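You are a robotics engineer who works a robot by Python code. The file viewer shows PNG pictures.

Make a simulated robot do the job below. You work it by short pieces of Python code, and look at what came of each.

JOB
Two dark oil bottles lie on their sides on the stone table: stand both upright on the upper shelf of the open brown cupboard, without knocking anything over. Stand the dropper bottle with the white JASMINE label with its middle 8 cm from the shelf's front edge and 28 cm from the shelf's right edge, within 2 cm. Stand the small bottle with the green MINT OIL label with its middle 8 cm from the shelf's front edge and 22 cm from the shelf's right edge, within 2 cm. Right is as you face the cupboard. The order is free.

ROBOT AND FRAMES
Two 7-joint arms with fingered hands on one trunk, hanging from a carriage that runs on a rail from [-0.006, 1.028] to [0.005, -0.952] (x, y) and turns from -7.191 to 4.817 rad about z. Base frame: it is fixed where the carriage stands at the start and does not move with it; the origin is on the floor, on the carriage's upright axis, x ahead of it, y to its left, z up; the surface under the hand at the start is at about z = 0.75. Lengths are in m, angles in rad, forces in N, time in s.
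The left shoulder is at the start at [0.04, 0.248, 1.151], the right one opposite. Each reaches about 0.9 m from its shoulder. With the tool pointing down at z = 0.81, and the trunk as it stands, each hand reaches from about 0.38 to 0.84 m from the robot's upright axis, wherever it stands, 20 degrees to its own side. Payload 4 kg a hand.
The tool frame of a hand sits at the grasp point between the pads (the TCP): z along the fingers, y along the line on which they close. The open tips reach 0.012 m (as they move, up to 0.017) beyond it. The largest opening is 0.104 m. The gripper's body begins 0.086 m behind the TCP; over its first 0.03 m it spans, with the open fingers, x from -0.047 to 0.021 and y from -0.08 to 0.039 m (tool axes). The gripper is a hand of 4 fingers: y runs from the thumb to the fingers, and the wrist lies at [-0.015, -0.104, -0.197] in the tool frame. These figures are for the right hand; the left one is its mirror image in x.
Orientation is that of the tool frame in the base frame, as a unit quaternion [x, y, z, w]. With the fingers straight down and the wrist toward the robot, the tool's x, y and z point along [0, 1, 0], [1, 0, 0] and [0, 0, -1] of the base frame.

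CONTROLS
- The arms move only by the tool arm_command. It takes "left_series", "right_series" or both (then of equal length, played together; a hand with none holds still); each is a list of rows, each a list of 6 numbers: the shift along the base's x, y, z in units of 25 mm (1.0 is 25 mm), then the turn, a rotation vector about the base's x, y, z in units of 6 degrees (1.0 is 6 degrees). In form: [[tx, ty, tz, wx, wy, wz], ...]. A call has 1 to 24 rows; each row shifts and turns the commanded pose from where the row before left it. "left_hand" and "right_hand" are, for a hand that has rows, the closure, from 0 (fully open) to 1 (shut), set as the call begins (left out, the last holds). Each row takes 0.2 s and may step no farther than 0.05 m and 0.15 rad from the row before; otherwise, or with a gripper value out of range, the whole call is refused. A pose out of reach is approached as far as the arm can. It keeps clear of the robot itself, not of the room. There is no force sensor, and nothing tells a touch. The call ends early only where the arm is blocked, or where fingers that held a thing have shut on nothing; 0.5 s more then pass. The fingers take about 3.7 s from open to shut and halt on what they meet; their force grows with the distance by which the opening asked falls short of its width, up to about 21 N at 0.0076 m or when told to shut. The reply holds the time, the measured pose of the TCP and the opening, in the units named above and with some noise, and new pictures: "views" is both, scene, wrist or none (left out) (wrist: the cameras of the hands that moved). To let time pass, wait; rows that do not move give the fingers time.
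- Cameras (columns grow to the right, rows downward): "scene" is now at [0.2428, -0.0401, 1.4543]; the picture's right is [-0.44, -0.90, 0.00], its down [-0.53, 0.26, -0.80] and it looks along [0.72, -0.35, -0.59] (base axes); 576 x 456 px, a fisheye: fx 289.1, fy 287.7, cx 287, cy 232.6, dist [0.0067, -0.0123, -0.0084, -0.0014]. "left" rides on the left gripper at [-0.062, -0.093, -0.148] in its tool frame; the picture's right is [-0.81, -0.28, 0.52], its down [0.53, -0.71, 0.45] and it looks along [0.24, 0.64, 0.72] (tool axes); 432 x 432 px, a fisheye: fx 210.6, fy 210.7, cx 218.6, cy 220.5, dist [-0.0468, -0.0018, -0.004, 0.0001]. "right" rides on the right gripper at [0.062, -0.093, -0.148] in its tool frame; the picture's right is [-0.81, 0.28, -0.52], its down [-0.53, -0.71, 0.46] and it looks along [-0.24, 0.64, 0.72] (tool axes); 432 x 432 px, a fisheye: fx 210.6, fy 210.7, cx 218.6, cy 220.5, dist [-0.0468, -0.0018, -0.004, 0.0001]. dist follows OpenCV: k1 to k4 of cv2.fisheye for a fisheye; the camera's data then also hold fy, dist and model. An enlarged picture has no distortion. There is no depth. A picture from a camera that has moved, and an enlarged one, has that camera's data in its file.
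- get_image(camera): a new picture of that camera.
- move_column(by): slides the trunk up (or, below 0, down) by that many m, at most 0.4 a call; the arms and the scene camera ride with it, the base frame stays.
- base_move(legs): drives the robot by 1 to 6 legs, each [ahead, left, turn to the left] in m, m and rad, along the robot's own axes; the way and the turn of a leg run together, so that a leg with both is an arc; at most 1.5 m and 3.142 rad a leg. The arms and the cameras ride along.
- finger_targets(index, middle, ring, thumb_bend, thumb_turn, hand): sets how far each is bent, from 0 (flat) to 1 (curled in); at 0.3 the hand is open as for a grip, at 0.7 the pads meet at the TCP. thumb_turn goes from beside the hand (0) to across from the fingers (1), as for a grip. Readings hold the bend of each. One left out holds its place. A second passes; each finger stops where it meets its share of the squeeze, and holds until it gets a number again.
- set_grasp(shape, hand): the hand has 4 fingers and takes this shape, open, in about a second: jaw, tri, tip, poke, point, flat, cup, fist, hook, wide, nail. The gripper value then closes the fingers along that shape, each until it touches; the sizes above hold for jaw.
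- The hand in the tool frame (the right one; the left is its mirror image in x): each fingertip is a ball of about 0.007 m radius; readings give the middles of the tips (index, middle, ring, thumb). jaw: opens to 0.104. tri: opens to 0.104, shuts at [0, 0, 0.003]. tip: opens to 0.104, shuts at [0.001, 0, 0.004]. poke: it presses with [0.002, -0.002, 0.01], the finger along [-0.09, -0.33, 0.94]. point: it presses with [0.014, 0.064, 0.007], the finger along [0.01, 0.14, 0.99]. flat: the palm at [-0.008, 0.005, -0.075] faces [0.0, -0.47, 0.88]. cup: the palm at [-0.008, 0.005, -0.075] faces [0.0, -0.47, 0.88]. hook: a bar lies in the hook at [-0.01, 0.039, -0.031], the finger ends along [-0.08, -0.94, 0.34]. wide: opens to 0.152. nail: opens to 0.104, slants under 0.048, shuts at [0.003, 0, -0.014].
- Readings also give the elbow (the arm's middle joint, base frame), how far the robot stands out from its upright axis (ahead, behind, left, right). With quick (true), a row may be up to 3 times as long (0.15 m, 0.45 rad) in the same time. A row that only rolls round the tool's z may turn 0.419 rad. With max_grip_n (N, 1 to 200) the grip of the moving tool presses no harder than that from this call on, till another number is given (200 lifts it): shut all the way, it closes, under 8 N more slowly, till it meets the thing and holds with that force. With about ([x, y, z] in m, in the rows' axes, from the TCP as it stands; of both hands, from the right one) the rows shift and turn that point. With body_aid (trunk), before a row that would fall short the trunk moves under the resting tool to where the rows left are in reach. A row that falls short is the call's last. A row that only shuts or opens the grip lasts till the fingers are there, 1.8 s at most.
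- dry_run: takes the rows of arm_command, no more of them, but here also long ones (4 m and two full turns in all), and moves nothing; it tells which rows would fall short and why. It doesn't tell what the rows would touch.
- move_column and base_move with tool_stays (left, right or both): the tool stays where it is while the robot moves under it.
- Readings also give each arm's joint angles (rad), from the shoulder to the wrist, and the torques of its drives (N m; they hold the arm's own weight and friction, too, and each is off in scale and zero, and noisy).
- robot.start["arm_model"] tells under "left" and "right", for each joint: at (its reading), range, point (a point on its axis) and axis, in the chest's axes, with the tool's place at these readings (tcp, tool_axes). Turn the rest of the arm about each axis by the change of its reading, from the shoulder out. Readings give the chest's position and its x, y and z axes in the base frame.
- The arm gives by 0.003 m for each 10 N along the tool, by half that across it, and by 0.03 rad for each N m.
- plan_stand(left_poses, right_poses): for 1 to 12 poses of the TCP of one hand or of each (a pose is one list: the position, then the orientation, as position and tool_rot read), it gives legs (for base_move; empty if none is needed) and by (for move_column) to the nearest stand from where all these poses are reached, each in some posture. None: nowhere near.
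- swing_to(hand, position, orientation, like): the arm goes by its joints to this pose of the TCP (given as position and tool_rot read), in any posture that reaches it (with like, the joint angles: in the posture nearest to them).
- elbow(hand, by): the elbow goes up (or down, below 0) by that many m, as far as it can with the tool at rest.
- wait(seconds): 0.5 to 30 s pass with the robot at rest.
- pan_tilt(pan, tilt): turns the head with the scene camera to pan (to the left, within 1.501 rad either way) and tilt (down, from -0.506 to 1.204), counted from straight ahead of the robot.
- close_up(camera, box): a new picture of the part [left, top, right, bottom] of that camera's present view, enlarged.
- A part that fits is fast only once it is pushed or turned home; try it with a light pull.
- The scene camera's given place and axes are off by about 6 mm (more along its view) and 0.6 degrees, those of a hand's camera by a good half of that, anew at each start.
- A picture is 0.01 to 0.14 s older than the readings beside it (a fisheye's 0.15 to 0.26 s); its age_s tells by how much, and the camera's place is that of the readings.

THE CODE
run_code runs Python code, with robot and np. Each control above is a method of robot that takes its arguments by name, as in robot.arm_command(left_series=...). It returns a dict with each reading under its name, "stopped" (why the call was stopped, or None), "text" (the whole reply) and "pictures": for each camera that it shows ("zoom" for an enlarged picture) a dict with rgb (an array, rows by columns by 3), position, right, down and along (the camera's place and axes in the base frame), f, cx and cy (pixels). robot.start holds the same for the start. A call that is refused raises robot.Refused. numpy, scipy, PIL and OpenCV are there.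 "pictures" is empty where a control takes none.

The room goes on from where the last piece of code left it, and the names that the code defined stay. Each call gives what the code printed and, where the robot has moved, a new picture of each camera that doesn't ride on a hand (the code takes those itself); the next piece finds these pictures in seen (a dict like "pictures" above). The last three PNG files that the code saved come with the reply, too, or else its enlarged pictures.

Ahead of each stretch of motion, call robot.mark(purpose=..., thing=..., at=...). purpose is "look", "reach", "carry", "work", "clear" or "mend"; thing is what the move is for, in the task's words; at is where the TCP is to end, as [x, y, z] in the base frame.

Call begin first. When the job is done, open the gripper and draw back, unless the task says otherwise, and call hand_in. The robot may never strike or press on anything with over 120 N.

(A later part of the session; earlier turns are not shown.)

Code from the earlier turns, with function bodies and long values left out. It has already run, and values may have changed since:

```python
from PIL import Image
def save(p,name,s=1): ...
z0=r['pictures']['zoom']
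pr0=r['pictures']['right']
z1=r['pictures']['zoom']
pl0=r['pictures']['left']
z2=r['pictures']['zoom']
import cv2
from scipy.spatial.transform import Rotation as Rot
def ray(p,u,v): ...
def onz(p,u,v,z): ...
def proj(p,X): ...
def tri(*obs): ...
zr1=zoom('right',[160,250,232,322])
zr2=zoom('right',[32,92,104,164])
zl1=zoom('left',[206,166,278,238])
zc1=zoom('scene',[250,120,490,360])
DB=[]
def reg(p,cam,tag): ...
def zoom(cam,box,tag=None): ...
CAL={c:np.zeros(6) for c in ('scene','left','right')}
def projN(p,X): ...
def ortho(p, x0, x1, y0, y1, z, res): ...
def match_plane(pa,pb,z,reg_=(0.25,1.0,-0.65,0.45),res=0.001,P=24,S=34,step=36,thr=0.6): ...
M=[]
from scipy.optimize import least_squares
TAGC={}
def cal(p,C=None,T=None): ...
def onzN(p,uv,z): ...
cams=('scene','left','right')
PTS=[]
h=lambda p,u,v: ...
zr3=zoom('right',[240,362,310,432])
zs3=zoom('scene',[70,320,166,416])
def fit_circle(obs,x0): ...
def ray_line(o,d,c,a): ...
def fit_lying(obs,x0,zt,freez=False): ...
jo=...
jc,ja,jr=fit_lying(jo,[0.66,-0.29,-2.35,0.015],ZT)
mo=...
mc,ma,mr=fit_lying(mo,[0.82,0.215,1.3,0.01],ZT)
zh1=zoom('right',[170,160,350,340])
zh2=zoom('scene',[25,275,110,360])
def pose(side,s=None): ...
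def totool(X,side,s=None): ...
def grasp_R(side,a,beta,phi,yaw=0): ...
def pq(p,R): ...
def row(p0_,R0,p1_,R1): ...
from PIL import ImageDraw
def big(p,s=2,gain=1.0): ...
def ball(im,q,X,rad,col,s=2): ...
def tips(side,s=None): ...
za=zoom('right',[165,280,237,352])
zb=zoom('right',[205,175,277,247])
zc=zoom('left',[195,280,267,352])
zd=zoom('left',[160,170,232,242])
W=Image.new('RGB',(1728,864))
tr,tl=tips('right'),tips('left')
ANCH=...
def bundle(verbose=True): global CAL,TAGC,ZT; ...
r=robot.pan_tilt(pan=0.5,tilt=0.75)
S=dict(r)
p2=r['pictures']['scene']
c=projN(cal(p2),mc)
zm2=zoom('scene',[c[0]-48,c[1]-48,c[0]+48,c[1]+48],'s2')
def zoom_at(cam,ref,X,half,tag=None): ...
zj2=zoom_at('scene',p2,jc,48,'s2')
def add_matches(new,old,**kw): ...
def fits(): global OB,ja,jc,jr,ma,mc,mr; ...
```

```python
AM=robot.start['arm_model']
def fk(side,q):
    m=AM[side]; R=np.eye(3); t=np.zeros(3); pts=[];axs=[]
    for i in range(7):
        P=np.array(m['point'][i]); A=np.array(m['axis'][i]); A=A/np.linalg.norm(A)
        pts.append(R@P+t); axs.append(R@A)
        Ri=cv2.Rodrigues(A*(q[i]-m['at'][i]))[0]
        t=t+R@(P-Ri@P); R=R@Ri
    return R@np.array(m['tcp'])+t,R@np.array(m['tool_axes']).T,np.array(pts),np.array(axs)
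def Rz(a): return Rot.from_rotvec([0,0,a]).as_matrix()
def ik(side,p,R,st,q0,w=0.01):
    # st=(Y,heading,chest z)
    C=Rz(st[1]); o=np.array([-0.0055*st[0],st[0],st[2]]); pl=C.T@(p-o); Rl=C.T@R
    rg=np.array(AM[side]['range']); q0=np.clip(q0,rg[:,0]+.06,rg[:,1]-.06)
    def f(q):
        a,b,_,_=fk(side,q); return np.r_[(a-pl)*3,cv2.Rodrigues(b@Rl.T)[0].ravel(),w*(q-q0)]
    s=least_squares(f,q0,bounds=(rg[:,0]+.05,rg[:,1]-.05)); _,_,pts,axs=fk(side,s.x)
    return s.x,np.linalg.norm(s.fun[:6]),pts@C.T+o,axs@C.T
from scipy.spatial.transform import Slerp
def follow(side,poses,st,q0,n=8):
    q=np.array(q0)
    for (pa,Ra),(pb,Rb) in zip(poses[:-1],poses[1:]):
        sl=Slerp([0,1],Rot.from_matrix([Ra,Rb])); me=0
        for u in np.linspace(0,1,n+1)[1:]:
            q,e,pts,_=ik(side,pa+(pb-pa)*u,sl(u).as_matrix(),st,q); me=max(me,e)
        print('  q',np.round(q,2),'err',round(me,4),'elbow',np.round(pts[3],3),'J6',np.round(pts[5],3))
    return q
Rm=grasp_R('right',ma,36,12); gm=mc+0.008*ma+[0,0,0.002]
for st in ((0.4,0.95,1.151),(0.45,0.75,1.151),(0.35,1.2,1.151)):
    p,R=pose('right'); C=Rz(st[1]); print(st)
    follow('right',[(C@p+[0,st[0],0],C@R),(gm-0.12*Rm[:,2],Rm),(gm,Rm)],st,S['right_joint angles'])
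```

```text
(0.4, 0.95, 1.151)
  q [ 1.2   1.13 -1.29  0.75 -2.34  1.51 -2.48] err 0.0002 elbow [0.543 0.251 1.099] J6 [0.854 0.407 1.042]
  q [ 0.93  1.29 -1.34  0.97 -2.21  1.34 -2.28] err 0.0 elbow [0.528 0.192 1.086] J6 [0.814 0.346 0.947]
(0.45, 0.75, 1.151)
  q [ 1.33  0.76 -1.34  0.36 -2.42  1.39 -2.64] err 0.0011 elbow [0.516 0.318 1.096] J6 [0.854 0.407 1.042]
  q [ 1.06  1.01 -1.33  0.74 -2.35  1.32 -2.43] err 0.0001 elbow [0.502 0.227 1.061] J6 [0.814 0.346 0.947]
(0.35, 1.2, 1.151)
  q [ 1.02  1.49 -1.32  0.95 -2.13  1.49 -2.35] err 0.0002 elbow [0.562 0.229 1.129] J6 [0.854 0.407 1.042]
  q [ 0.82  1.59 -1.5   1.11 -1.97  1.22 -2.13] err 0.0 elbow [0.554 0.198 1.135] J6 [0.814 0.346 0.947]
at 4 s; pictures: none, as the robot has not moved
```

```python
def L(v): return [float(x) for x in v]
def st_(r,sides=('left','right')):
    global S; S=dict(r)
    print('t',r['time_s'],'stopped',r['stopped'],'base',r['robot x, y, heading'],'chest',r['chest position'])
    for s in sides:
        print(s,r[s+'_position'],r[s+'_tool_rot'],'gap',r[s+'_finger_gap'],'bend',r[s+'_bend'],'\n  tips',r[s+'_fingertips'],'\n  q',r[s+'_joint angles'],'elbow',r[s+'_elbow'],'tau',r[s+'_joint torques'])
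def leg_to(Y,H):
    x,y,hd=S['robot x, y, heading']; w=H-hd; d=np.array([-0.0003-0.00556*Y-x,Y-y,0])
    v=Rz(-hd-w/2)@d/np.sinc(w/2/np.pi); return [float(v[0]),float(v[1]),float(w)]
MINT='the small bottle with the green MINT OIL label'; JAS='the dropper bottle with the white JASMINE label'
robot.mark(purpose='reach',thing=MINT,at=L(gm))
r=robot.set_grasp(shape='tip',hand='right'); st_(r,['right'])
r=robot.base_move(legs=[leg_to(0.4,1.0)]); st_(r); print(r['text'][:300])
r=robot.pan_tilt(pan=-1.2,tilt=0.75); S=dict(r)
p3=r['pictures']['scene']; p3['cam']='scene'; p3['tag']='s3'
zm3=zoom_at('scene',p3,mc,48,'s3'); big(zm3,2,1.5).save('a.png')
zh3=zoom_at('scene',p3,pose('right')[0]+[0,0,0.04],60); zh3['tag']='s3'; big(zh3,2,1.5).save('b.png')
zh4=zoom('right',[170,160,350,340]); big(zh4,2,1.5).save('c.png')
```

```text
t 4.9 stopped None base [0.0008, -0.0027, 0.003] chest [-0.001, 0.0003, 1.1512]
right [0.5814, -0.2392, 1.026] [0.707, 0.707, 0.0, 0.0] gap 0.0977 bend [0.31, 0.92, 0.92, 0.33, 0.97] 
  tips [[-0.0001, 0.0581, 0.0026], [-0.0093, -0.0036, -0.0452], [-0.0251, -0.0063, -0.05], [-0.0002, -0.0581, 0.0027]] 
  q [1.33, 0.958, -1.086, 1.902, -2.107, 1.464, -2.292] elbow [0.2439, -0.4998, 1.1154] tau [17.58, 1.5, 7.81, 0.11, -0.32, -0.44, -0.08]
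t 8.2 stopped None base [-0.0053, 0.3993, 1.016] chest [-0.0029, 0.3987, 1.1503]
left [0.1131, 1.0234, 0.9842] [0.274, 0.962, 0.0, 0.001] gap 0.1037 bend [0.3, 0.3, 0.3, 0.3, 0.97] 
  tips [[-0.0058, 0.0574, 0.0031], [0.0112, 0.0594, 0.0036], [0.0283, 0.0598, -0.0004], [-0.0004, -0.0581, 0.0019]] 
  q [1.031, 0.829, -0.817, 1.876, 0.838, -1.531, 0.766] elbow [-0.2711, 0.8624, 1.0485] tau [16.86, 4.61, 8.95, 2.62, -0.67, 0.5, -0.04]
right [0.508, 0.7666, 1.0256] [0.274, 0.962, 0.001, 0.0] gap 0.0977 bend [0.31, 0.93, 0.95, 0.3, 0.97] 
  tips [[-0.0001, 0.0581, 0.0026], [-0.009, -0.0037, -0.0464], [-0.0246, -0.0075, -0.0552], [-0.0001, -0.0599, 0.0023]] 
  q [1.33, 0.958, -1.086, 1.902, -2.107, 1.464, -2.292] elbow [0.5512, 0.3437, 1.1132] tau [17.06, 1.53, 7.8, 0.03, -0.39, -0.42, -0.03]
time_s: 8.2
left_position: [0.1131, 1.0234, 0.9842]
left_tool_rot: [0.274, 0.962, 0.0, 0.001]
left_finger_gap: 0.1037
left_shape: jaw
left_bend: [0.3, 0.3, 0.3, 0.3, 0.97]
left_fingertips: [[-0.0058, 0.0574, 0.0031], [0.0112, 0.0594, 0.0036], [0.0283, 0.0598, -0.0004], [-0.0004, -0.0581, 0.0019]]
le
at 11 s; pictures: scene, a.png, b.png, c.png
```

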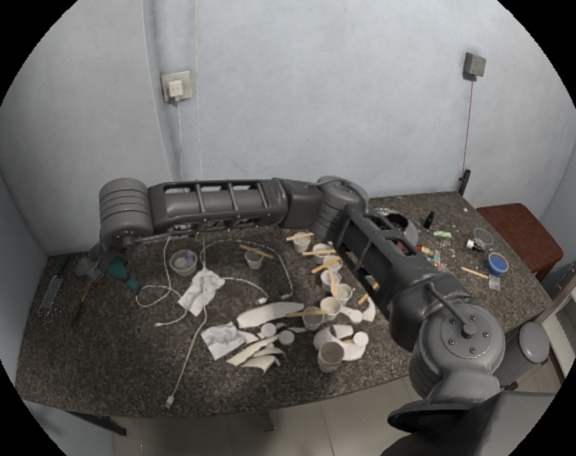

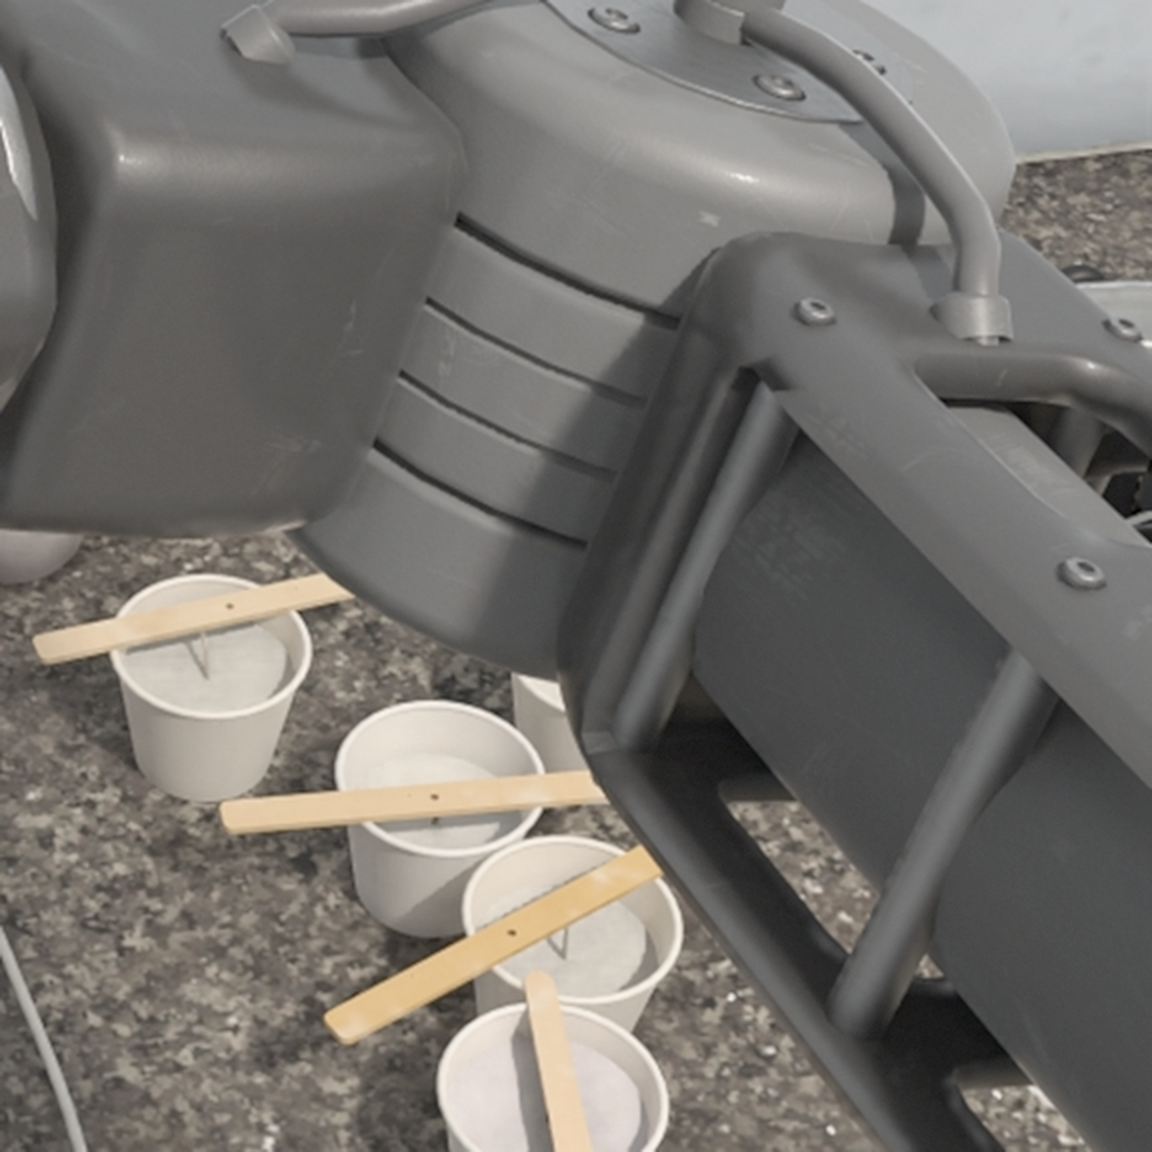

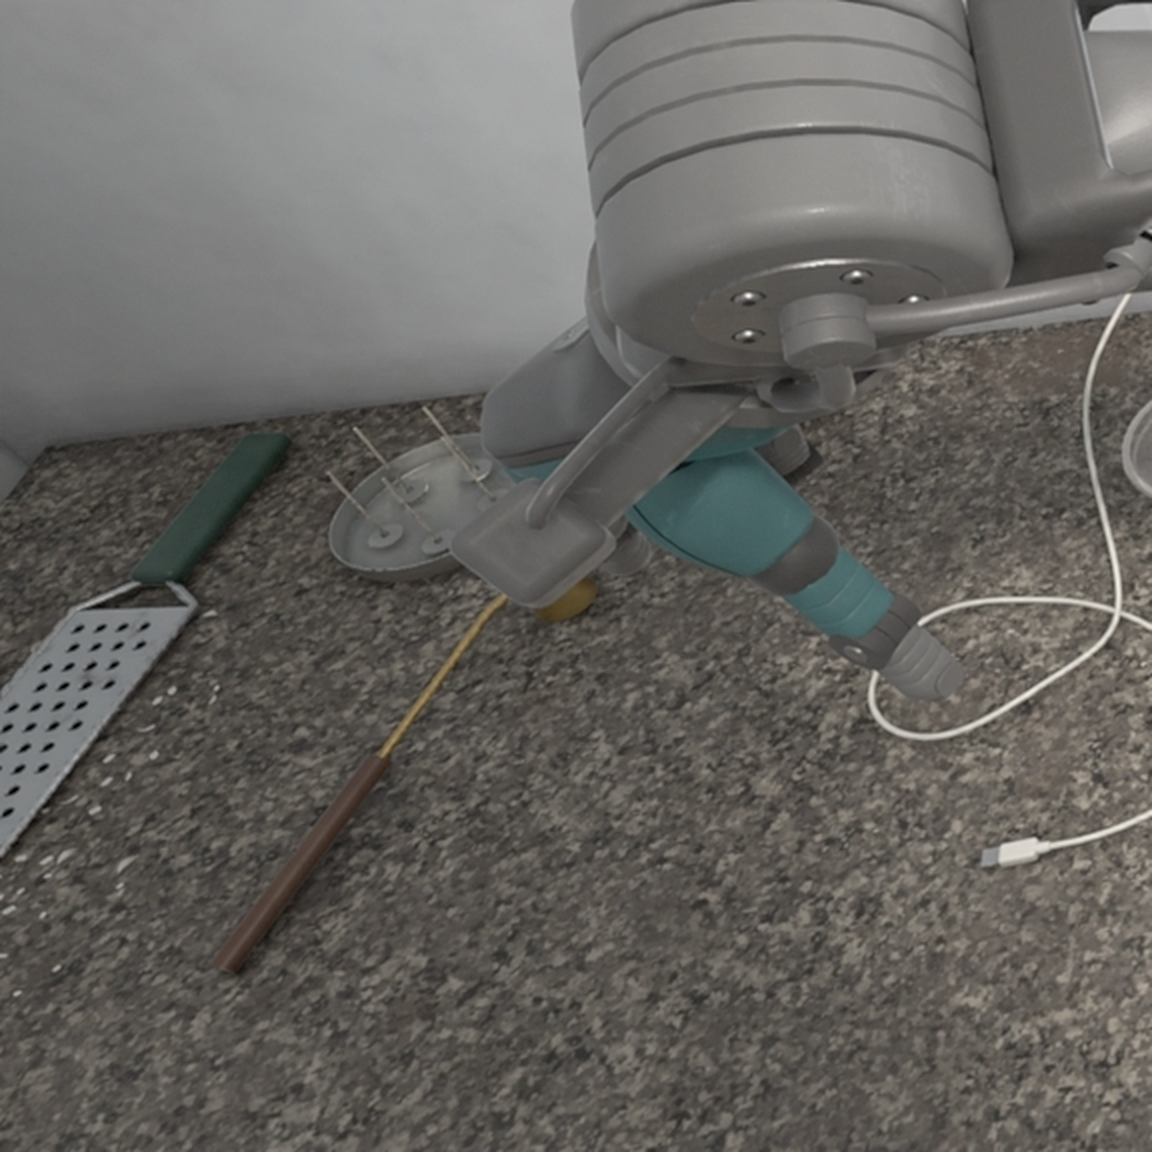

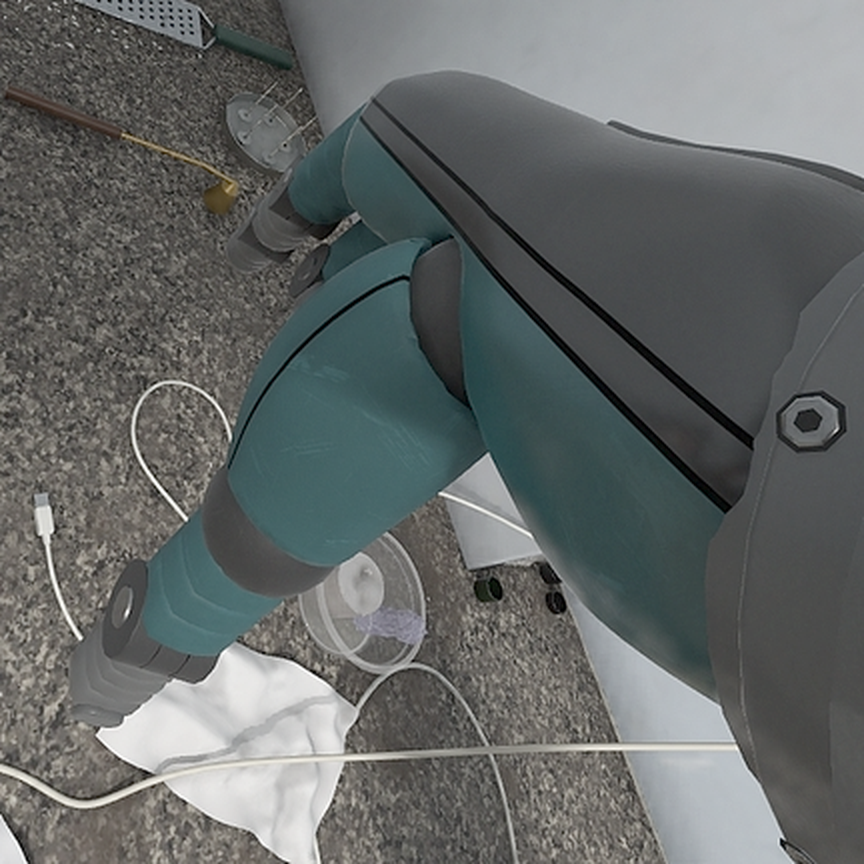

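```python
big(p3,2,1.2).save('a.png')
o,d1=ray(*h(p3,396,100)); _,d2=ray(*h(p3,406,510)); nrm=np.cross(d1,d2); nrm/=np.linalg.norm(nrm); print(nrm)
for q,u,v in ((p2,478,20),(p2,467,110),(p2,440,290),(p2,425,350),(p2,410,395),(zh4,735,747),(zh4,500,750),(zh4,300,758),(zh4,150,780)):
    o2,d=ray(*h(q,u,v)); print(o2+d*((o-o2)@nrm)/(d@nrm))
```

```text
[-0.0849  0.9879  0.1297]
[0.9538 0.579  1.4591]
[0.9432 0.5966 1.318 ]
[0.8816 0.6291 1.0299]
[0.8345 0.6373 0.937 ]
[0.7852 0.6413 0.8737]
[0.786  0.6292 0.9666]
[0.7437 0.6372 0.8778]
[0.692  0.6449 0.7858]
[0.632  0.6478 0.7239]
at 11 s; pictures: a.png
```

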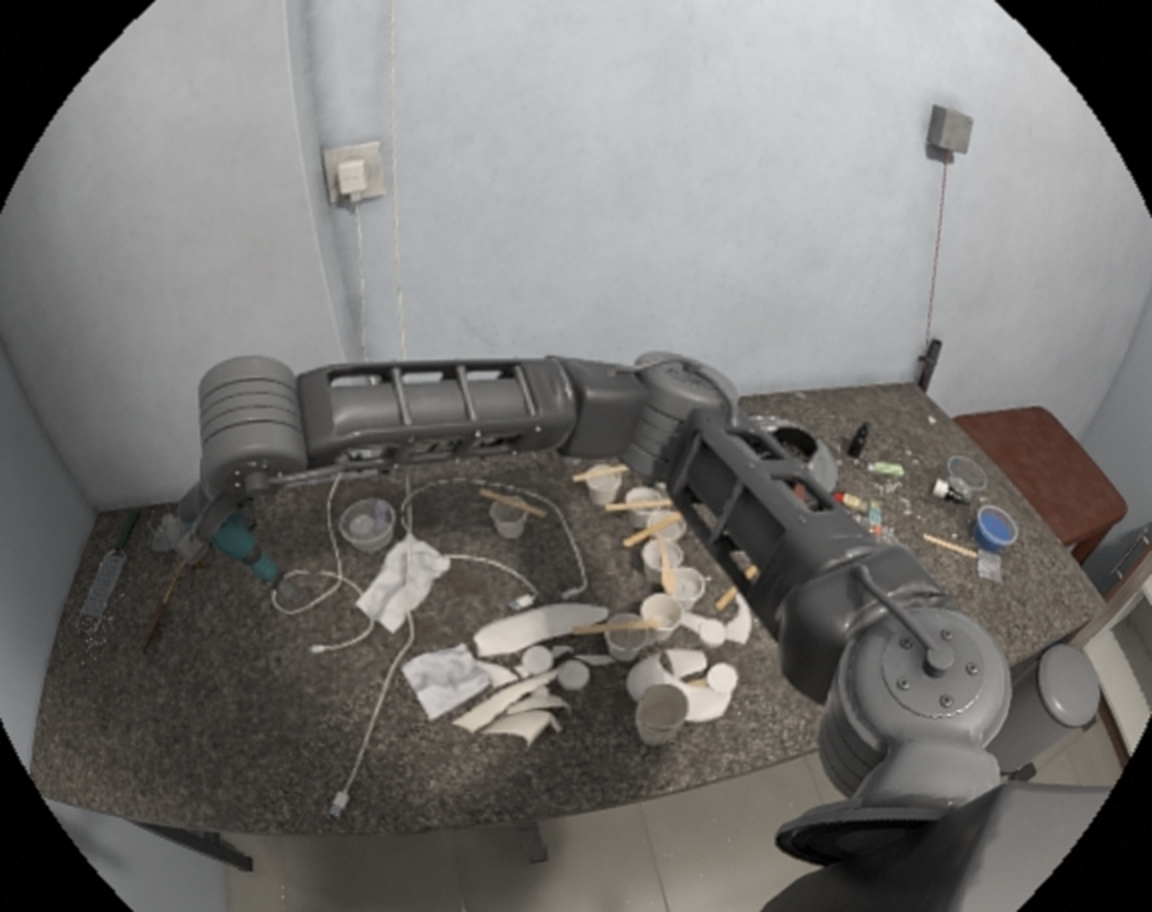

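```python
from scipy.ndimage import gaussian_filter1d
def make_rows(start,wps,vmax=0.04,wmax=0.12,n=None,smooth=0.06,ease=True):
    P=[start]+list(wps)
    seg=np.array([max(np.linalg.norm(b[0]-a[0])/vmax,Rot.from_matrix(b[1]@a[1].T).magnitude()/wmax,1e-6) for a,b in zip(P[:-1],P[1:])])
    u=np.r_[0,np.cumsum(seg)]/seg.sum(); N=400; t=np.linspace(0,1,N); u[-1]=1
    pos=np.stack([np.interp(t,u,[p[0][k] for p in P]) for k in range(3)],1)
    q=Slerp(u,Rot.from_matrix([p[1] for p in P]))(t).as_quat()
    for i in range(1,N):
        if q[i]@q[i-1]<0: q[i]*=-1
    A=np.c_[pos,q]
    if len(P)>2 and smooth:
        E=np.r_[2*A[0]-A[:0:-1],A,2*A[-1]-A[-2::-1]]; A=gaussian_filter1d(E,smooth*N,axis=0)[N-1:2*N-1]
    if n is None: n=int(np.ceil(seg.sum()+(1.4 if ease and seg.sum()>2 else 0)))
    n=max(n,1); w=np.ones(n)
    if ease and n>=4: w[0]=0.5; w[-1]=0.35; w[-2]=0.75
    tt=np.r_[0,np.cumsum(w)]/w.sum()
    B=np.stack([np.interp(tt,t,A[:,k]) for k in range(7)],1)
    PP=[(b[:3],Rot.from_quat(b[3:]).as_matrix()) for b in B]
    return [row(a[0],a[1],b[0],b[1]) for a,b in zip(PP[:-1],PP[1:])],PP
def go(side,wps,hand=None,dry=True,extra={},**kw):
    rows,PP=make_rows(pose(side),wps,**kw)
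    if dry:
        o=robot.dry_run(**{side+'_series':rows})
        if 'every row is in reach' not in o['text']: print(o['text']); return None
    a={side+'_series':rows,**extra}
    if hand is not None: a[side+'_hand']=hand
    r=robot.arm_command(**a); st_(r,[side])
    p,R=pose(side); print('rows',len(rows),'err',p-wps[-1][0],np.degrees(Rot.from_matrix(R@wps[-1][1].T).as_rotvec()))
    return r
def pic(cam,tag):
    p=robot.get_image(camera=cam)['pictures'][cam]; p['cam']=cam; p['tag']=tag; return p
Rm=grasp_R('right',ma,36,12); gm=mc+0.008*ma+[0,0,0.002]
pre=gm+np.array([0.008,0.025,0.09])
p,R=pose('right'); Rmid=Slerp([0,1],Rot.from_matrix([R,Rm]))(0.75).as_matrix()
r=go('right',[(np.array([0.78,0.33,0.95]),Rmid),(pre,Rm)],hand=0.67,vmax=0.043,wmax=0.13,smooth=0.12)
pr1=pic('right','r1'); big(pr1,2,1.3).save('a.png')
zr4=zoom_at('right',pr1,mc+[0,0.01,0.01],75,'r1'); big(zr4,2,1.5).save('b.png')
```

```text
t 17.2 stopped None base [-0.0054, 0.3995, 1.016] chest [-0.0025, 0.3988, 1.1503]
right [0.8528, 0.2499, 0.8524] [0.743, 0.585, -0.309, 0.099] gap 0.0315 bend [0.56, 0.93, 0.95, 0.57, 1.0] 
  tips [[0.0, 0.0236, 0.0041], [-0.009, -0.0037, -0.0464], [-0.0251, -0.0073, -0.0561], [-0.0002, -0.0247, 0.0028]] 
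  q [0.944, 1.454, -1.183, 1.115, -2.222, 1.517, -2.344] elbow [0.532, 0.1851, 1.1195] tau [10.19, 11.0, 5.86, -0.95, -0.57, 0.07, 0.0]
rows 17 err [-0.0015 -0.0015  0.0014] [0.039  0.3935 0.0391]
at 17 s; pictures: scene, a.png, b.png
```

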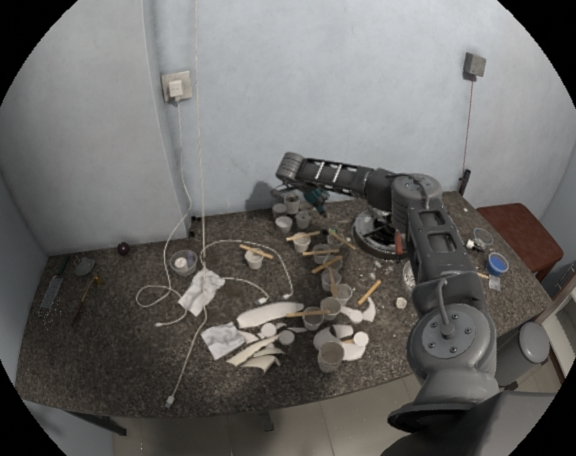

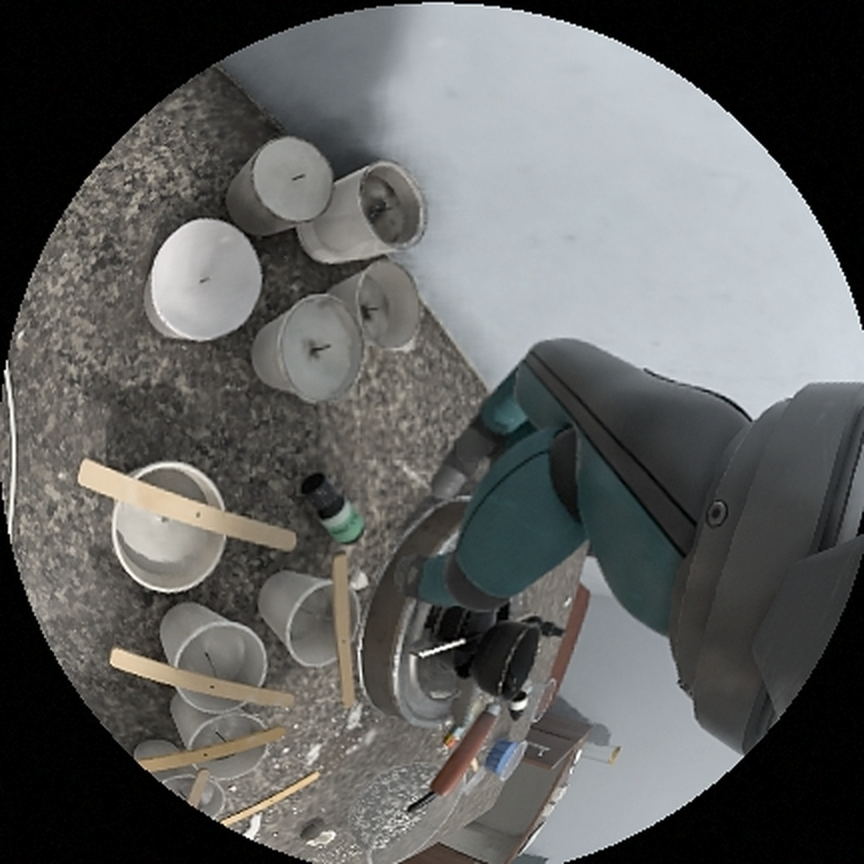

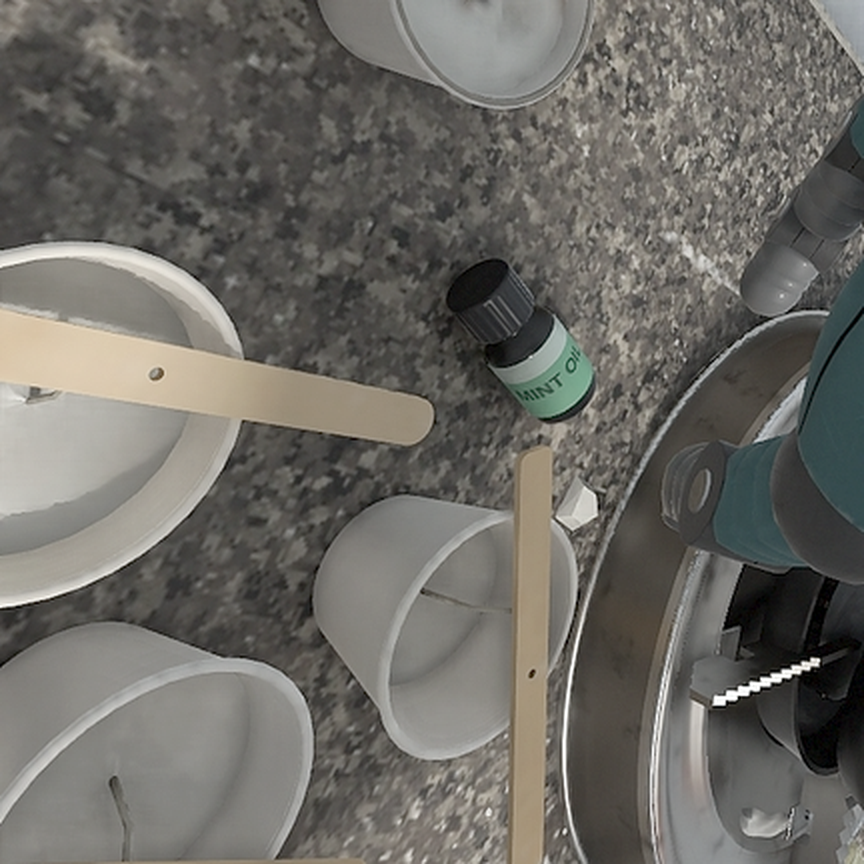

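```python
p4=pic('scene','s4')
zm4=zoom_at('scene',p4,mc+[0,0.02,0.05],40,'s4'); big(zm4,2,1.5).save('a.png')
zoom_at('scene',p4,[0.62,0.15,0.75],48,'s4')
zr5=zoom_at('right',pr1,mc+[0,0.01,0.0],36); zr5['tag']='r1'
zr6=zoom('right',[185,215,295,325]); zr6['tag']='r1'
add_matches([p for p in DB if p['tag'] in('s4',)],DB,S=14,step=24,P=18)
add_matches([p for p in DB if p['tag'] in('r1',)],[p for p in DB if p['tag']!='s4'],S=14,step=20,P=16)
PTS[0].append((zr4,532,674))
bundle()
def cyl(im,q,c,a,prof,col,s=2):
    e1=np.cross(a,[0.1,0.2,1.]); e1/=np.linalg.norm(e1); e2=np.cross(a,e1); t=np.linspace(0,2*np.pi,50)[:,None]
    for ss,rr in prof:
        uv=projN(q,c+ss*a+rr*(np.cos(t)*e1+np.sin(t)*e2))*s+(s-1)/2
        ImageDraw.Draw(im).line([tuple(k) for k in uv],fill=col,width=1)
fits()
im=big(zr5,2,1.5); cyl(im,cal(zr5),mc,ma,[(-0.0155,mr),(0.011,mr),(0.019,.0093),(0.033,.0093)],'red'); im.save('b.png')
im=big(zr6,2,1.5)
for X in tips('right'): ball(im,cal(zr6,None,{}),X,0.007,'red')
im.save('c.png')
```

```text
s4 s0 35 [-0.0004  0.0016] | s4 r0 24 [-0.0007  0.0014] | s4 l0 21 [-0.0008  0.0016] | s4 r0 24 [-0.0005  0.0019] | s4 r0 24 [-0.0005  0.0016] | s4 l0 4 [-0.0006  0.002 ] | s4 l0 34 [-0.0007  0.0017] | s4 l0 21 [0.0008 0.0019] | s4 s2 34 [-0.0006  0.0016] | s4 s2 9 [-0.0007  0.0023] | s4 s3 19 [-0.0001 -0.0006] | s4 r1 19 [ 0.0017 -0.0061] | s4 s0 31 [-0.0005  0.0019] | s4 s1 3 [-0.0006  0.0021] | s4 r0 9 [-0.0004  0.0016] | s4 l0 3 [-0.0009  0.0022] | s4 s1 3 [-0.0006  0.0021] | s4 r0 25 [-0.0004  0.002 ] | s4 r0 19 [-0.0004  0.0018] | s4 l0 38 [-0.0004  0.0021] | s4 l0 31 [-0.0005  0.0023] | s4 l0 5 [-0.0008  0.0026] | s4 l0 36 [-0.0003  0.0023] | s4 s2 16 [-0.0007  0.0018] | s4 s2 48 [-0.0005  0.002 ] | s4 s3 3 [-0.0003 -0.0004] | 
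r1 s0 34 [-0.0022  0.0076] | r1 r0 25 [-0.0025  0.0076] | r1 l0 26 [-0.0027  0.0072] | r1 r0 23 [-0.0023  0.0081] | r1 r0 22 [-0.0024  0.0079] | r1 l0 35 [-0.0024  0.0077] | r1 l0 24 [-0.001   0.0081] | r1 s2 32 [-0.0024  0.0076] | 
cost 251.33110281418197 6283 med 0.13000547544159458
scene [-0.0115  0.0126 -0.0054  0.0034  0.0006  0.0038] [0.001  0.0011 0.0011 0.0005 0.0008 0.0008]
left [ 0.0048 -0.0001  0.0055  0.0007  0.      0.0008] [0.0018 0.0018 0.0019 0.0005 0.0005 0.0009]
right [ 0.0066 -0.0049  0.002   0.0027  0.0007 -0.0012] [0.0015 0.0014 0.0015 0.0005 0.0005 0.0008]
z 0.749089809610798 0.0007952209340011879
l0 [ 0.0018  0.0015  0.0013  0.0008 -0.0005 -0.    ]
r0 [-0.0042  0.0037  0.0038  0.0008 -0.0004  0.0017]
r1 [ 0.0041 -0.0045 -0.0036 -0.0005  0.0011 -0.0021]
s0 [-0.0006  0.0012 -0.0007  0.0001  0.0003 -0.0004]
s1 [-0.0009  0.0006 -0.0024  0.0005 -0.0001 -0.0004]
s2 [-0.0001  0.0006  0.0009  0.0006  0.0002 -0.0003]
s3 [ 0.0006 -0.0015  0.0004 -0.0003 -0.0001  0.0002]
s4 [ 0.0005 -0.0002  0.0014 -0.0008 -0.0003  0.0009]
clear (array([ 0.6802, -0.3649,  0.7952,  0.0459]), np.float64(0.0018499895281767348))
gel (array([ 0.5508, -0.3451,  0.791 ,  0.0469]), np.float64(0.0008597279962496776))
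cup1 (array([0.78  , 0.2272, 0.7917, 0.0283]), np.float64(0.0005689115650744266))
cup2 (array([0.9124, 0.3041, 0.7907, 0.0284]), np.float64(0.0024902782856117446))
cup3 (array([0.9641, 0.2788, 0.791 , 0.0283]), np.float64(0.0020571581490203307))
st1a (array([0.8159, 0.2357, 0.7947]), [0.0002, 0.0004, 0.001, 0.0008])
st1h (array([0.7724, 0.2098, 0.7947]), [0.0002, 0.0002, 0.0003, 0.0002])
st2a (array([0.8194, 0.2757, 0.7931]), [0.0007, 0.0003, 0.0009, 0.0004])
spoon (array([0.7684, 0.0988, 0.868 ]), [0.0001, 0.0001, 0.0001])
c [ 0.6794 -0.2995  0.7641] a [-0.715  -0.6991  0.    ] ang -135.6448578056075 r 0.01504189104581433 res 0.0008803115129050638
[('base', array([ 0.0006, -0.0147])), ('base', array([ 0.001 , -0.0155])), ('tip', array([0.001 , 0.0686])), ('tip', array([0.0014, 0.0688])), ('lab1', array([0.0154, 0.0111])), ('lab1', array([0.0148, 0.011 ])), ('sh', array([0.0143, 0.0278])), ('cap0', array([0.0115, 0.0359])), ('cap1', array([0.011, 0.049]))]
c [0.8446 0.2185 0.76  ] a [0.3065 0.9519 0.    ] ang 72.15201567334334 r 0.010872194310125214 res 0.0019363268322645875
[('base', array([ 0.0105, -0.018 ])), ('base', array([ 0.0105, -0.0177])), ('base', array([ 0.0101, -0.0177])), ('lab1', array([0.0111, 0.0104])), ('lab1', array([0.0113, 0.0086])), ('lab1', array([0.0119, 0.0079])), ('cap0', array([0.009 , 0.0159])), ('cap0', array([0.0097, 0.0176])), ('cap1', array([0.0098, 0.0297])), ('cap1', array([0.0088, 0.0331])), ('cap1', array([0.0097, 0.0292]))]
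at 17 s; pictures: a.png, b.png, c.png
```

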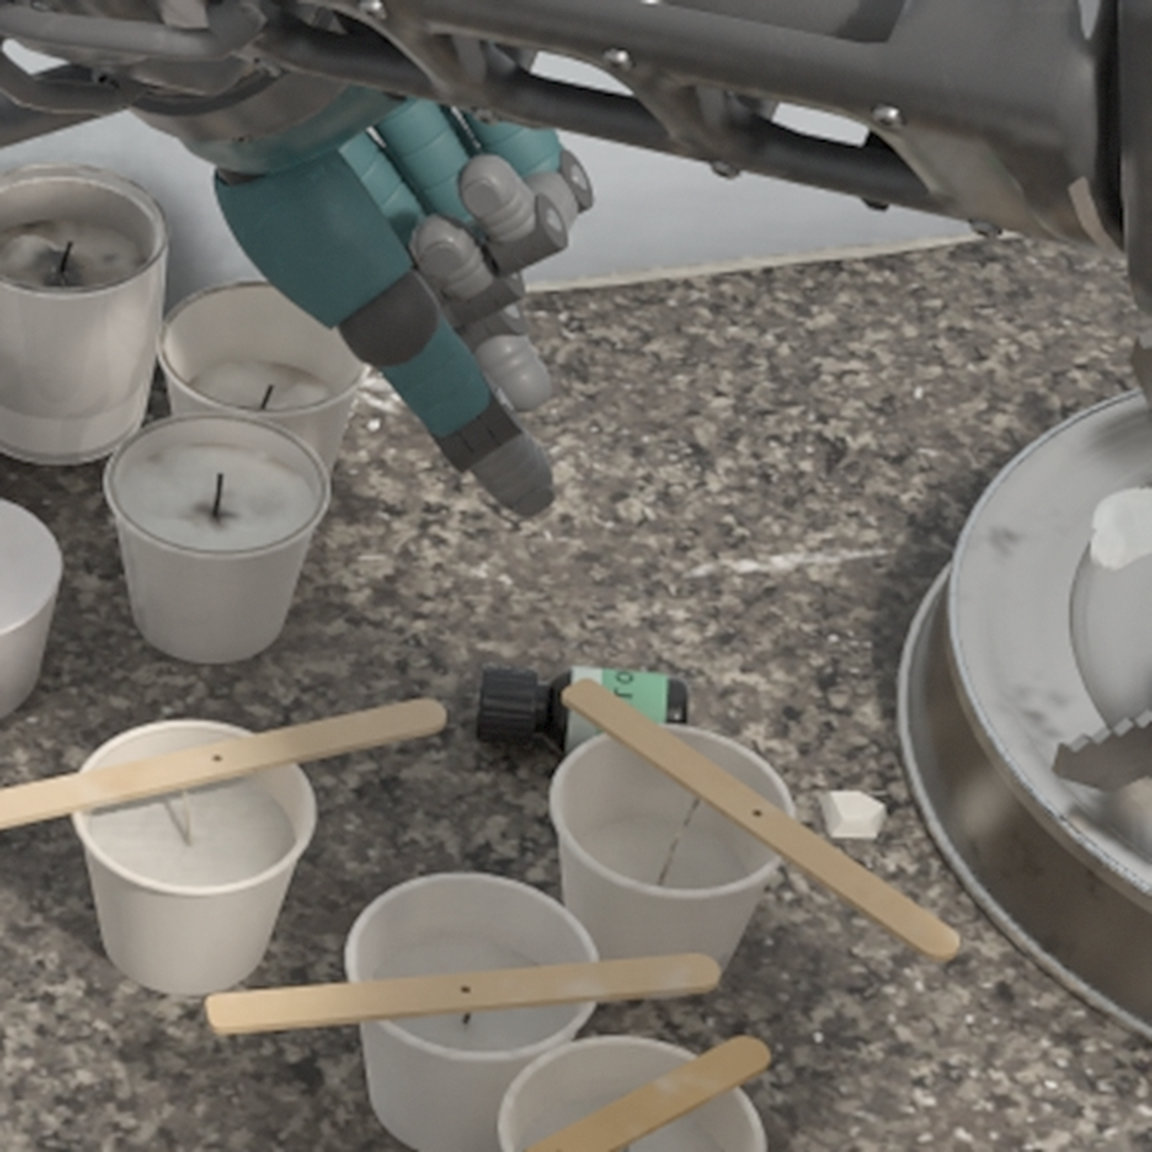

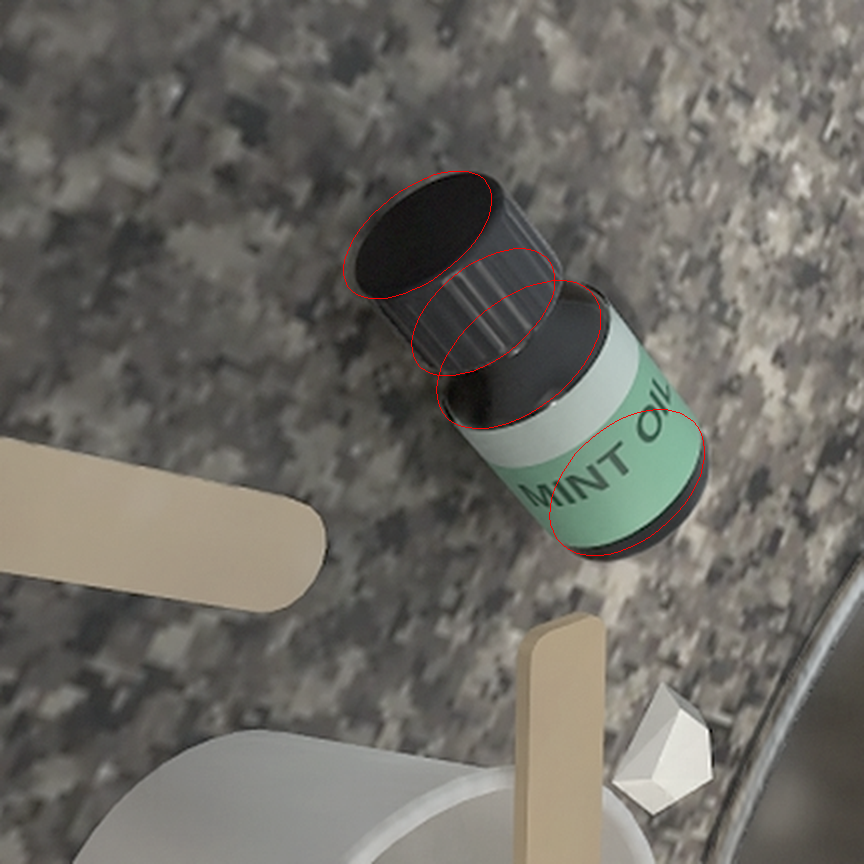

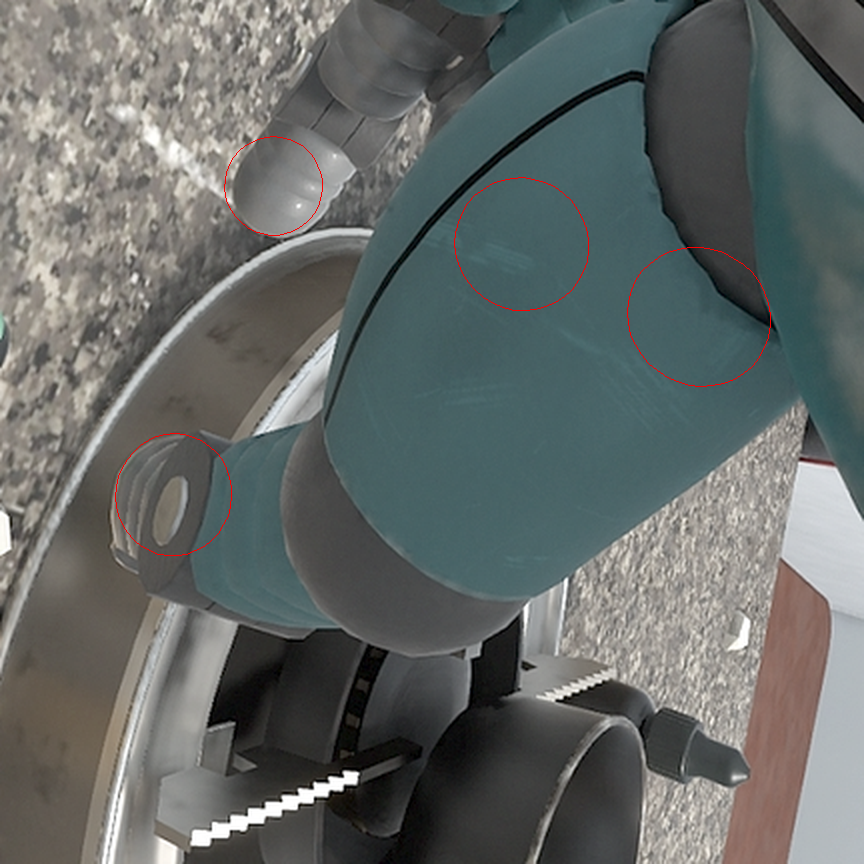

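```python
import inspect
n0=len(DB)
for b in ([20,70,130,180],[10,170,120,280],[160,130,250,220],[110,310,210,410]): zoom('right',b,'r1')
zoom_at('scene',p4,[0.88,0.44,0.75],40,'s4'); zoom_at('scene',p4,[0.74,0.44,0.75],40,'s4')
add_matches(DB[n0:n0+4]+[zr4],[p for p in DB if p['tag'] in('s4','s3')],S=12,step=18,P=14,reg_=(0.45,1.05,0.0,0.65))
add_matches(DB[n0:n0+4],[p for p in DB if p['tag'] in('s2','l0')],S=12,step=18,P=14,reg_=(0.45,1.05,0.0,0.65))
PTS[0].append((zm4,757,814)); PTS.append([(zr4,156,374),(zm4,217,758),(zm3,230,606)])
def bundle(verbose=True):
    global CAL,TAGC,ZT
    tags=sorted({p['tag'] for m in M for p in m[:2]}|{o[0]['tag'] for ob in PTS for o in ob})
    def un(x):
        return {c:x[6*i:6*i+6] for i,c in enumerate(cams)},{t:x[19+6*i:25+6*i] for i,t in enumerate(tags)},0.75+x[18]
    cnt={}
    for pa,pb,ua,ub in M: k=frozenset((pa['tag'],pb['tag'])); cnt[k]=cnt.get(k,0)+len(ua)
    def f(x):
        C,T,z=un(x); out=[]
        cache={}
        def cc(p):
            if id(p) not in cache: cache[id(p)]=cal(p,C,T)
            return cache[id(p)]
        for pa,pb,ua,ub in M:
            a,b=cc(pa),cc(pb); Xa,Xb=onzN(a,ua,z),onzN(b,ub,z)
            hh=np.hypot(a['position'][2]-z,b['position'][2]-z)
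            e=(Xa-Xb)[:,:2].ravel()/hh/0.0006
            out.append(e/(1+e**2/2)**0.4*min(1,np.sqrt(40/cnt[frozenset((pa['tag'],pb['tag']))])))
        for ob in PTS:
            o2=[(cc(p),(u-.5)/2,(v-.5)/2) for p,u,v in ob]; X,_=tri(*o2)
            for p,u,v in o2: out.append((projN(p,X)-[u,v])/p['f']/0.001)
        for p,u,v,X,sg in ANCH:
            q=cal(p,C,{}); o,d=ray(q,(u-.5)/2,(v-.5)/2); out.append(np.cross(X-o,d)/sg)
        for p,u,v,ph,X,sg in ANCH2:
            o,d=ray(cc(p),(u-.5)/2,(v-.5)/2); out.append(np.cross(tomap(ph,X,C,T)-o,d)/sg)
        for c in cams:
            s=1 if c=='scene' else 0.55
            out.append(C[c]/(s*np.array([.009,.009,.009,.004,.004,.006])))
        for t in tags: out.append(T[t]/(np.array([.002,.002,.002,.001,.001,.001])*(1 if t[0]=='s' else 2)))
        out.append([x[18]/0.004])
        return np.concatenate(out)
    x0=np.concatenate([CAL[c] for c in cams]+[[ZT-0.75]]+[TAGC.get(t,np.zeros(6)) for t in tags])
    s=least_squares(f,x0,x_scale=0.005,max_nfev=12,ftol=1e-4)
    CAL,TAGC,ZT=un(s.x); sd=np.sqrt(np.diag(np.linalg.inv(s.jac.T@s.jac)))
    print('cost',s.cost,len(s.fun),'med',np.median(np.abs(s.fun)))
    for i,c in enumerate(cams): print(c,CAL[c],sd[6*i:6*i+6])
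    print('z',ZT,sd[18]); 
    if verbose:
        for t in tags: print(t,TAGC[t])
def axm(q): return np.array([q['right'],q['down'],q['along']])
def tomap(ph,X,C=None,T=None):
    a,b=cal(ph,C,{}),cal(ph,C,T); return b['position']+((X-a['position'])@axm(a).T)@axm(b)
tr=tips('right')
ANCH+= [(zr6,281,187,tr[0],.0007),(zr6,176,496,tr[3],.001)]
ANCH2=[(zm4,524,383,zr6,tr[0],.001),(zm4,526,489,zr6,tr[3],.001)]
bundle()
mo+= [(zr5,[(610,302),(690,405),(455,426),(545,533)]),(zm4,[(572,667),(667,674)])]
mc,ma,mr=fit_lying(mo[-2:]+mo[:1],[0.8446,0.2185,1.3,0.01],ZT)
print([(n,np.round(ray_line(*ray(*h(p,u,v)),mc,ma),4)) for n,p,u,v in (('base',zm4,688,700),('lab0',zm4,667,674),('lab1',zm4,572,667),('lab1',zr5,610,302),('lab1',zr5,455,426),('sh',zm4,552,682),('cap0',zm4,537,672),('cap1',zm4,484,669))])
p,R=pose('right'); off=tomap(zr6,p)-p; print('hand offset in map',off)
print([np.round(tomap(q,np.array(robot.start[s+'_position']))-robot.start[s+'_position'],4) for q,s in ((pr0,'right'),(pl0,'left'))])
s1=tri(h(zm4,580,696),h(zr5,568,640),h(zm2,472,497)); s2=tri(h(zm4,430,714),h(zr5,270,550),h(zm2,339,443)); print(s1,s2)
print('IP',tri(h(zr6,170,510),h(zm4,452,455)),'MCP',tri(h(zr6,415,525),h(zm4,390,318)))
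for ob in ([h(zr6,170,510),h(zm4,452,455)],[h(zr6,415,525),h(zm4,390,318)]): print(totool(tri(*ob)[0]-off,'right'))
```

```text
r1 s4 42 [0.0009 0.0015] | r1 s4 12 [-0.      0.0012] | r1 s3 4 [-0.001   0.0005] | r1 s4 14 [-0.0007  0.0006] | r1 s4 15 [-0.0009  0.0005] | r1 s4 20 [0.     0.0008] | r1 s4 3 [-0.0006 -0.0004] | r1 s4 62 [-0.0008 -0.0003] | r1 s4 47 [0. 0.] | r1 s4 5 [-0.0009 -0.0002] | 
r1 l0 8 [-0.      0.0003] | r1 l0 27 [0.0001 0.0006] | r1 l0 20 [0.0018 0.0007] | r1 s2 25 [0.0001 0.0006] | r1 l0 37 [-0.0007 -0.0004] | r1 l0 14 [-0.001  -0.0005] | r1 l0 14 [-0.0006 -0.0004] | r1 s2 8 [-0.0009 -0.0006] | r1 s2 35 [-0.0008 -0.0004] | 
cost 319.9526157962359 7127 med 0.14235305492263897
scene [-0.0111  0.0112 -0.0075  0.0031  0.0011  0.0041] [0.001  0.0014 0.0013 0.0007 0.0012 0.0011]
left [ 0.0035 -0.0009  0.002   0.0005 -0.0001  0.0012] [0.0029 0.0029 0.0031 0.0007 0.0007 0.0015]
right [ 0.0072 -0.0058  0.0006  0.0025  0.0003 -0.0025] [0.0024 0.0023 0.0025 0.0005 0.0006 0.0009]
z 0.7495798351948344 0.0013135341392534164
l0 [ 0.0024  0.0009  0.0025  0.0009  0.0002 -0.0005]
r0 [-0.0032  0.0038  0.0032  0.0005 -0.0008  0.0031]
r1 [ 0.0088 -0.0078 -0.0033  0.0006  0.0032 -0.0031]
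s0 [-0.0002  0.0007 -0.0004 -0.0001  0.0001 -0.0004]
s1 [-0.0008 -0.0002 -0.0015  0.0002 -0.0003 -0.0004]
s2 [-0.0002  0.0006  0.0008  0.0007  0.     -0.0001]
s3 [ 0.0001 -0.0007 -0.0002 -0.0002  0.      0.0003]
s4 [ 0.0005  0.0001  0.0009 -0.0004  0.0002  0.0007]
c [0.8435 0.2189 0.7608] a [0.3155 0.9489 0.    ] ang 71.60603019695913 r 0.011231431432388916 res 0.0005341924159833825
[('base', array([ 0.0054, -0.0186])), ('lab0', array([ 0.0112, -0.0129])), ('lab1', array([0.0107, 0.0104])), ('lab1', array([0.0116, 0.0096])), ('lab1', array([0.0111, 0.0096])), ('sh', array([0.0065, 0.0149])), ('cap0', array([0.0086, 0.0189])), ('cap1', array([0.0081, 0.0319]))]
hand offset in map [-0.0026  0.0018  0.0012]
[array([ 0.0024, -0.0015, -0.0015]), array([-0.0004, -0.001 , -0.0001])]
(array([0.8187, 0.2375, 0.7932]), [0.0006, 0.0008, 0.0006]) (array([0.8174, 0.2762, 0.7946]), [0.0009, 0.0006, 0.0005])
IP (array([0.8238, 0.2751, 0.8688]), [0.0003, 0.0003]) MCP (array([0.8294, 0.2911, 0.9046]), [0.0002, 0.0002])
[ 0.0069 -0.0348 -0.0148]
[-0.     -0.042  -0.0532]
at 17 s; pictures: 069_zoom.png, 070_zoom.png, 071_zoom.png
```

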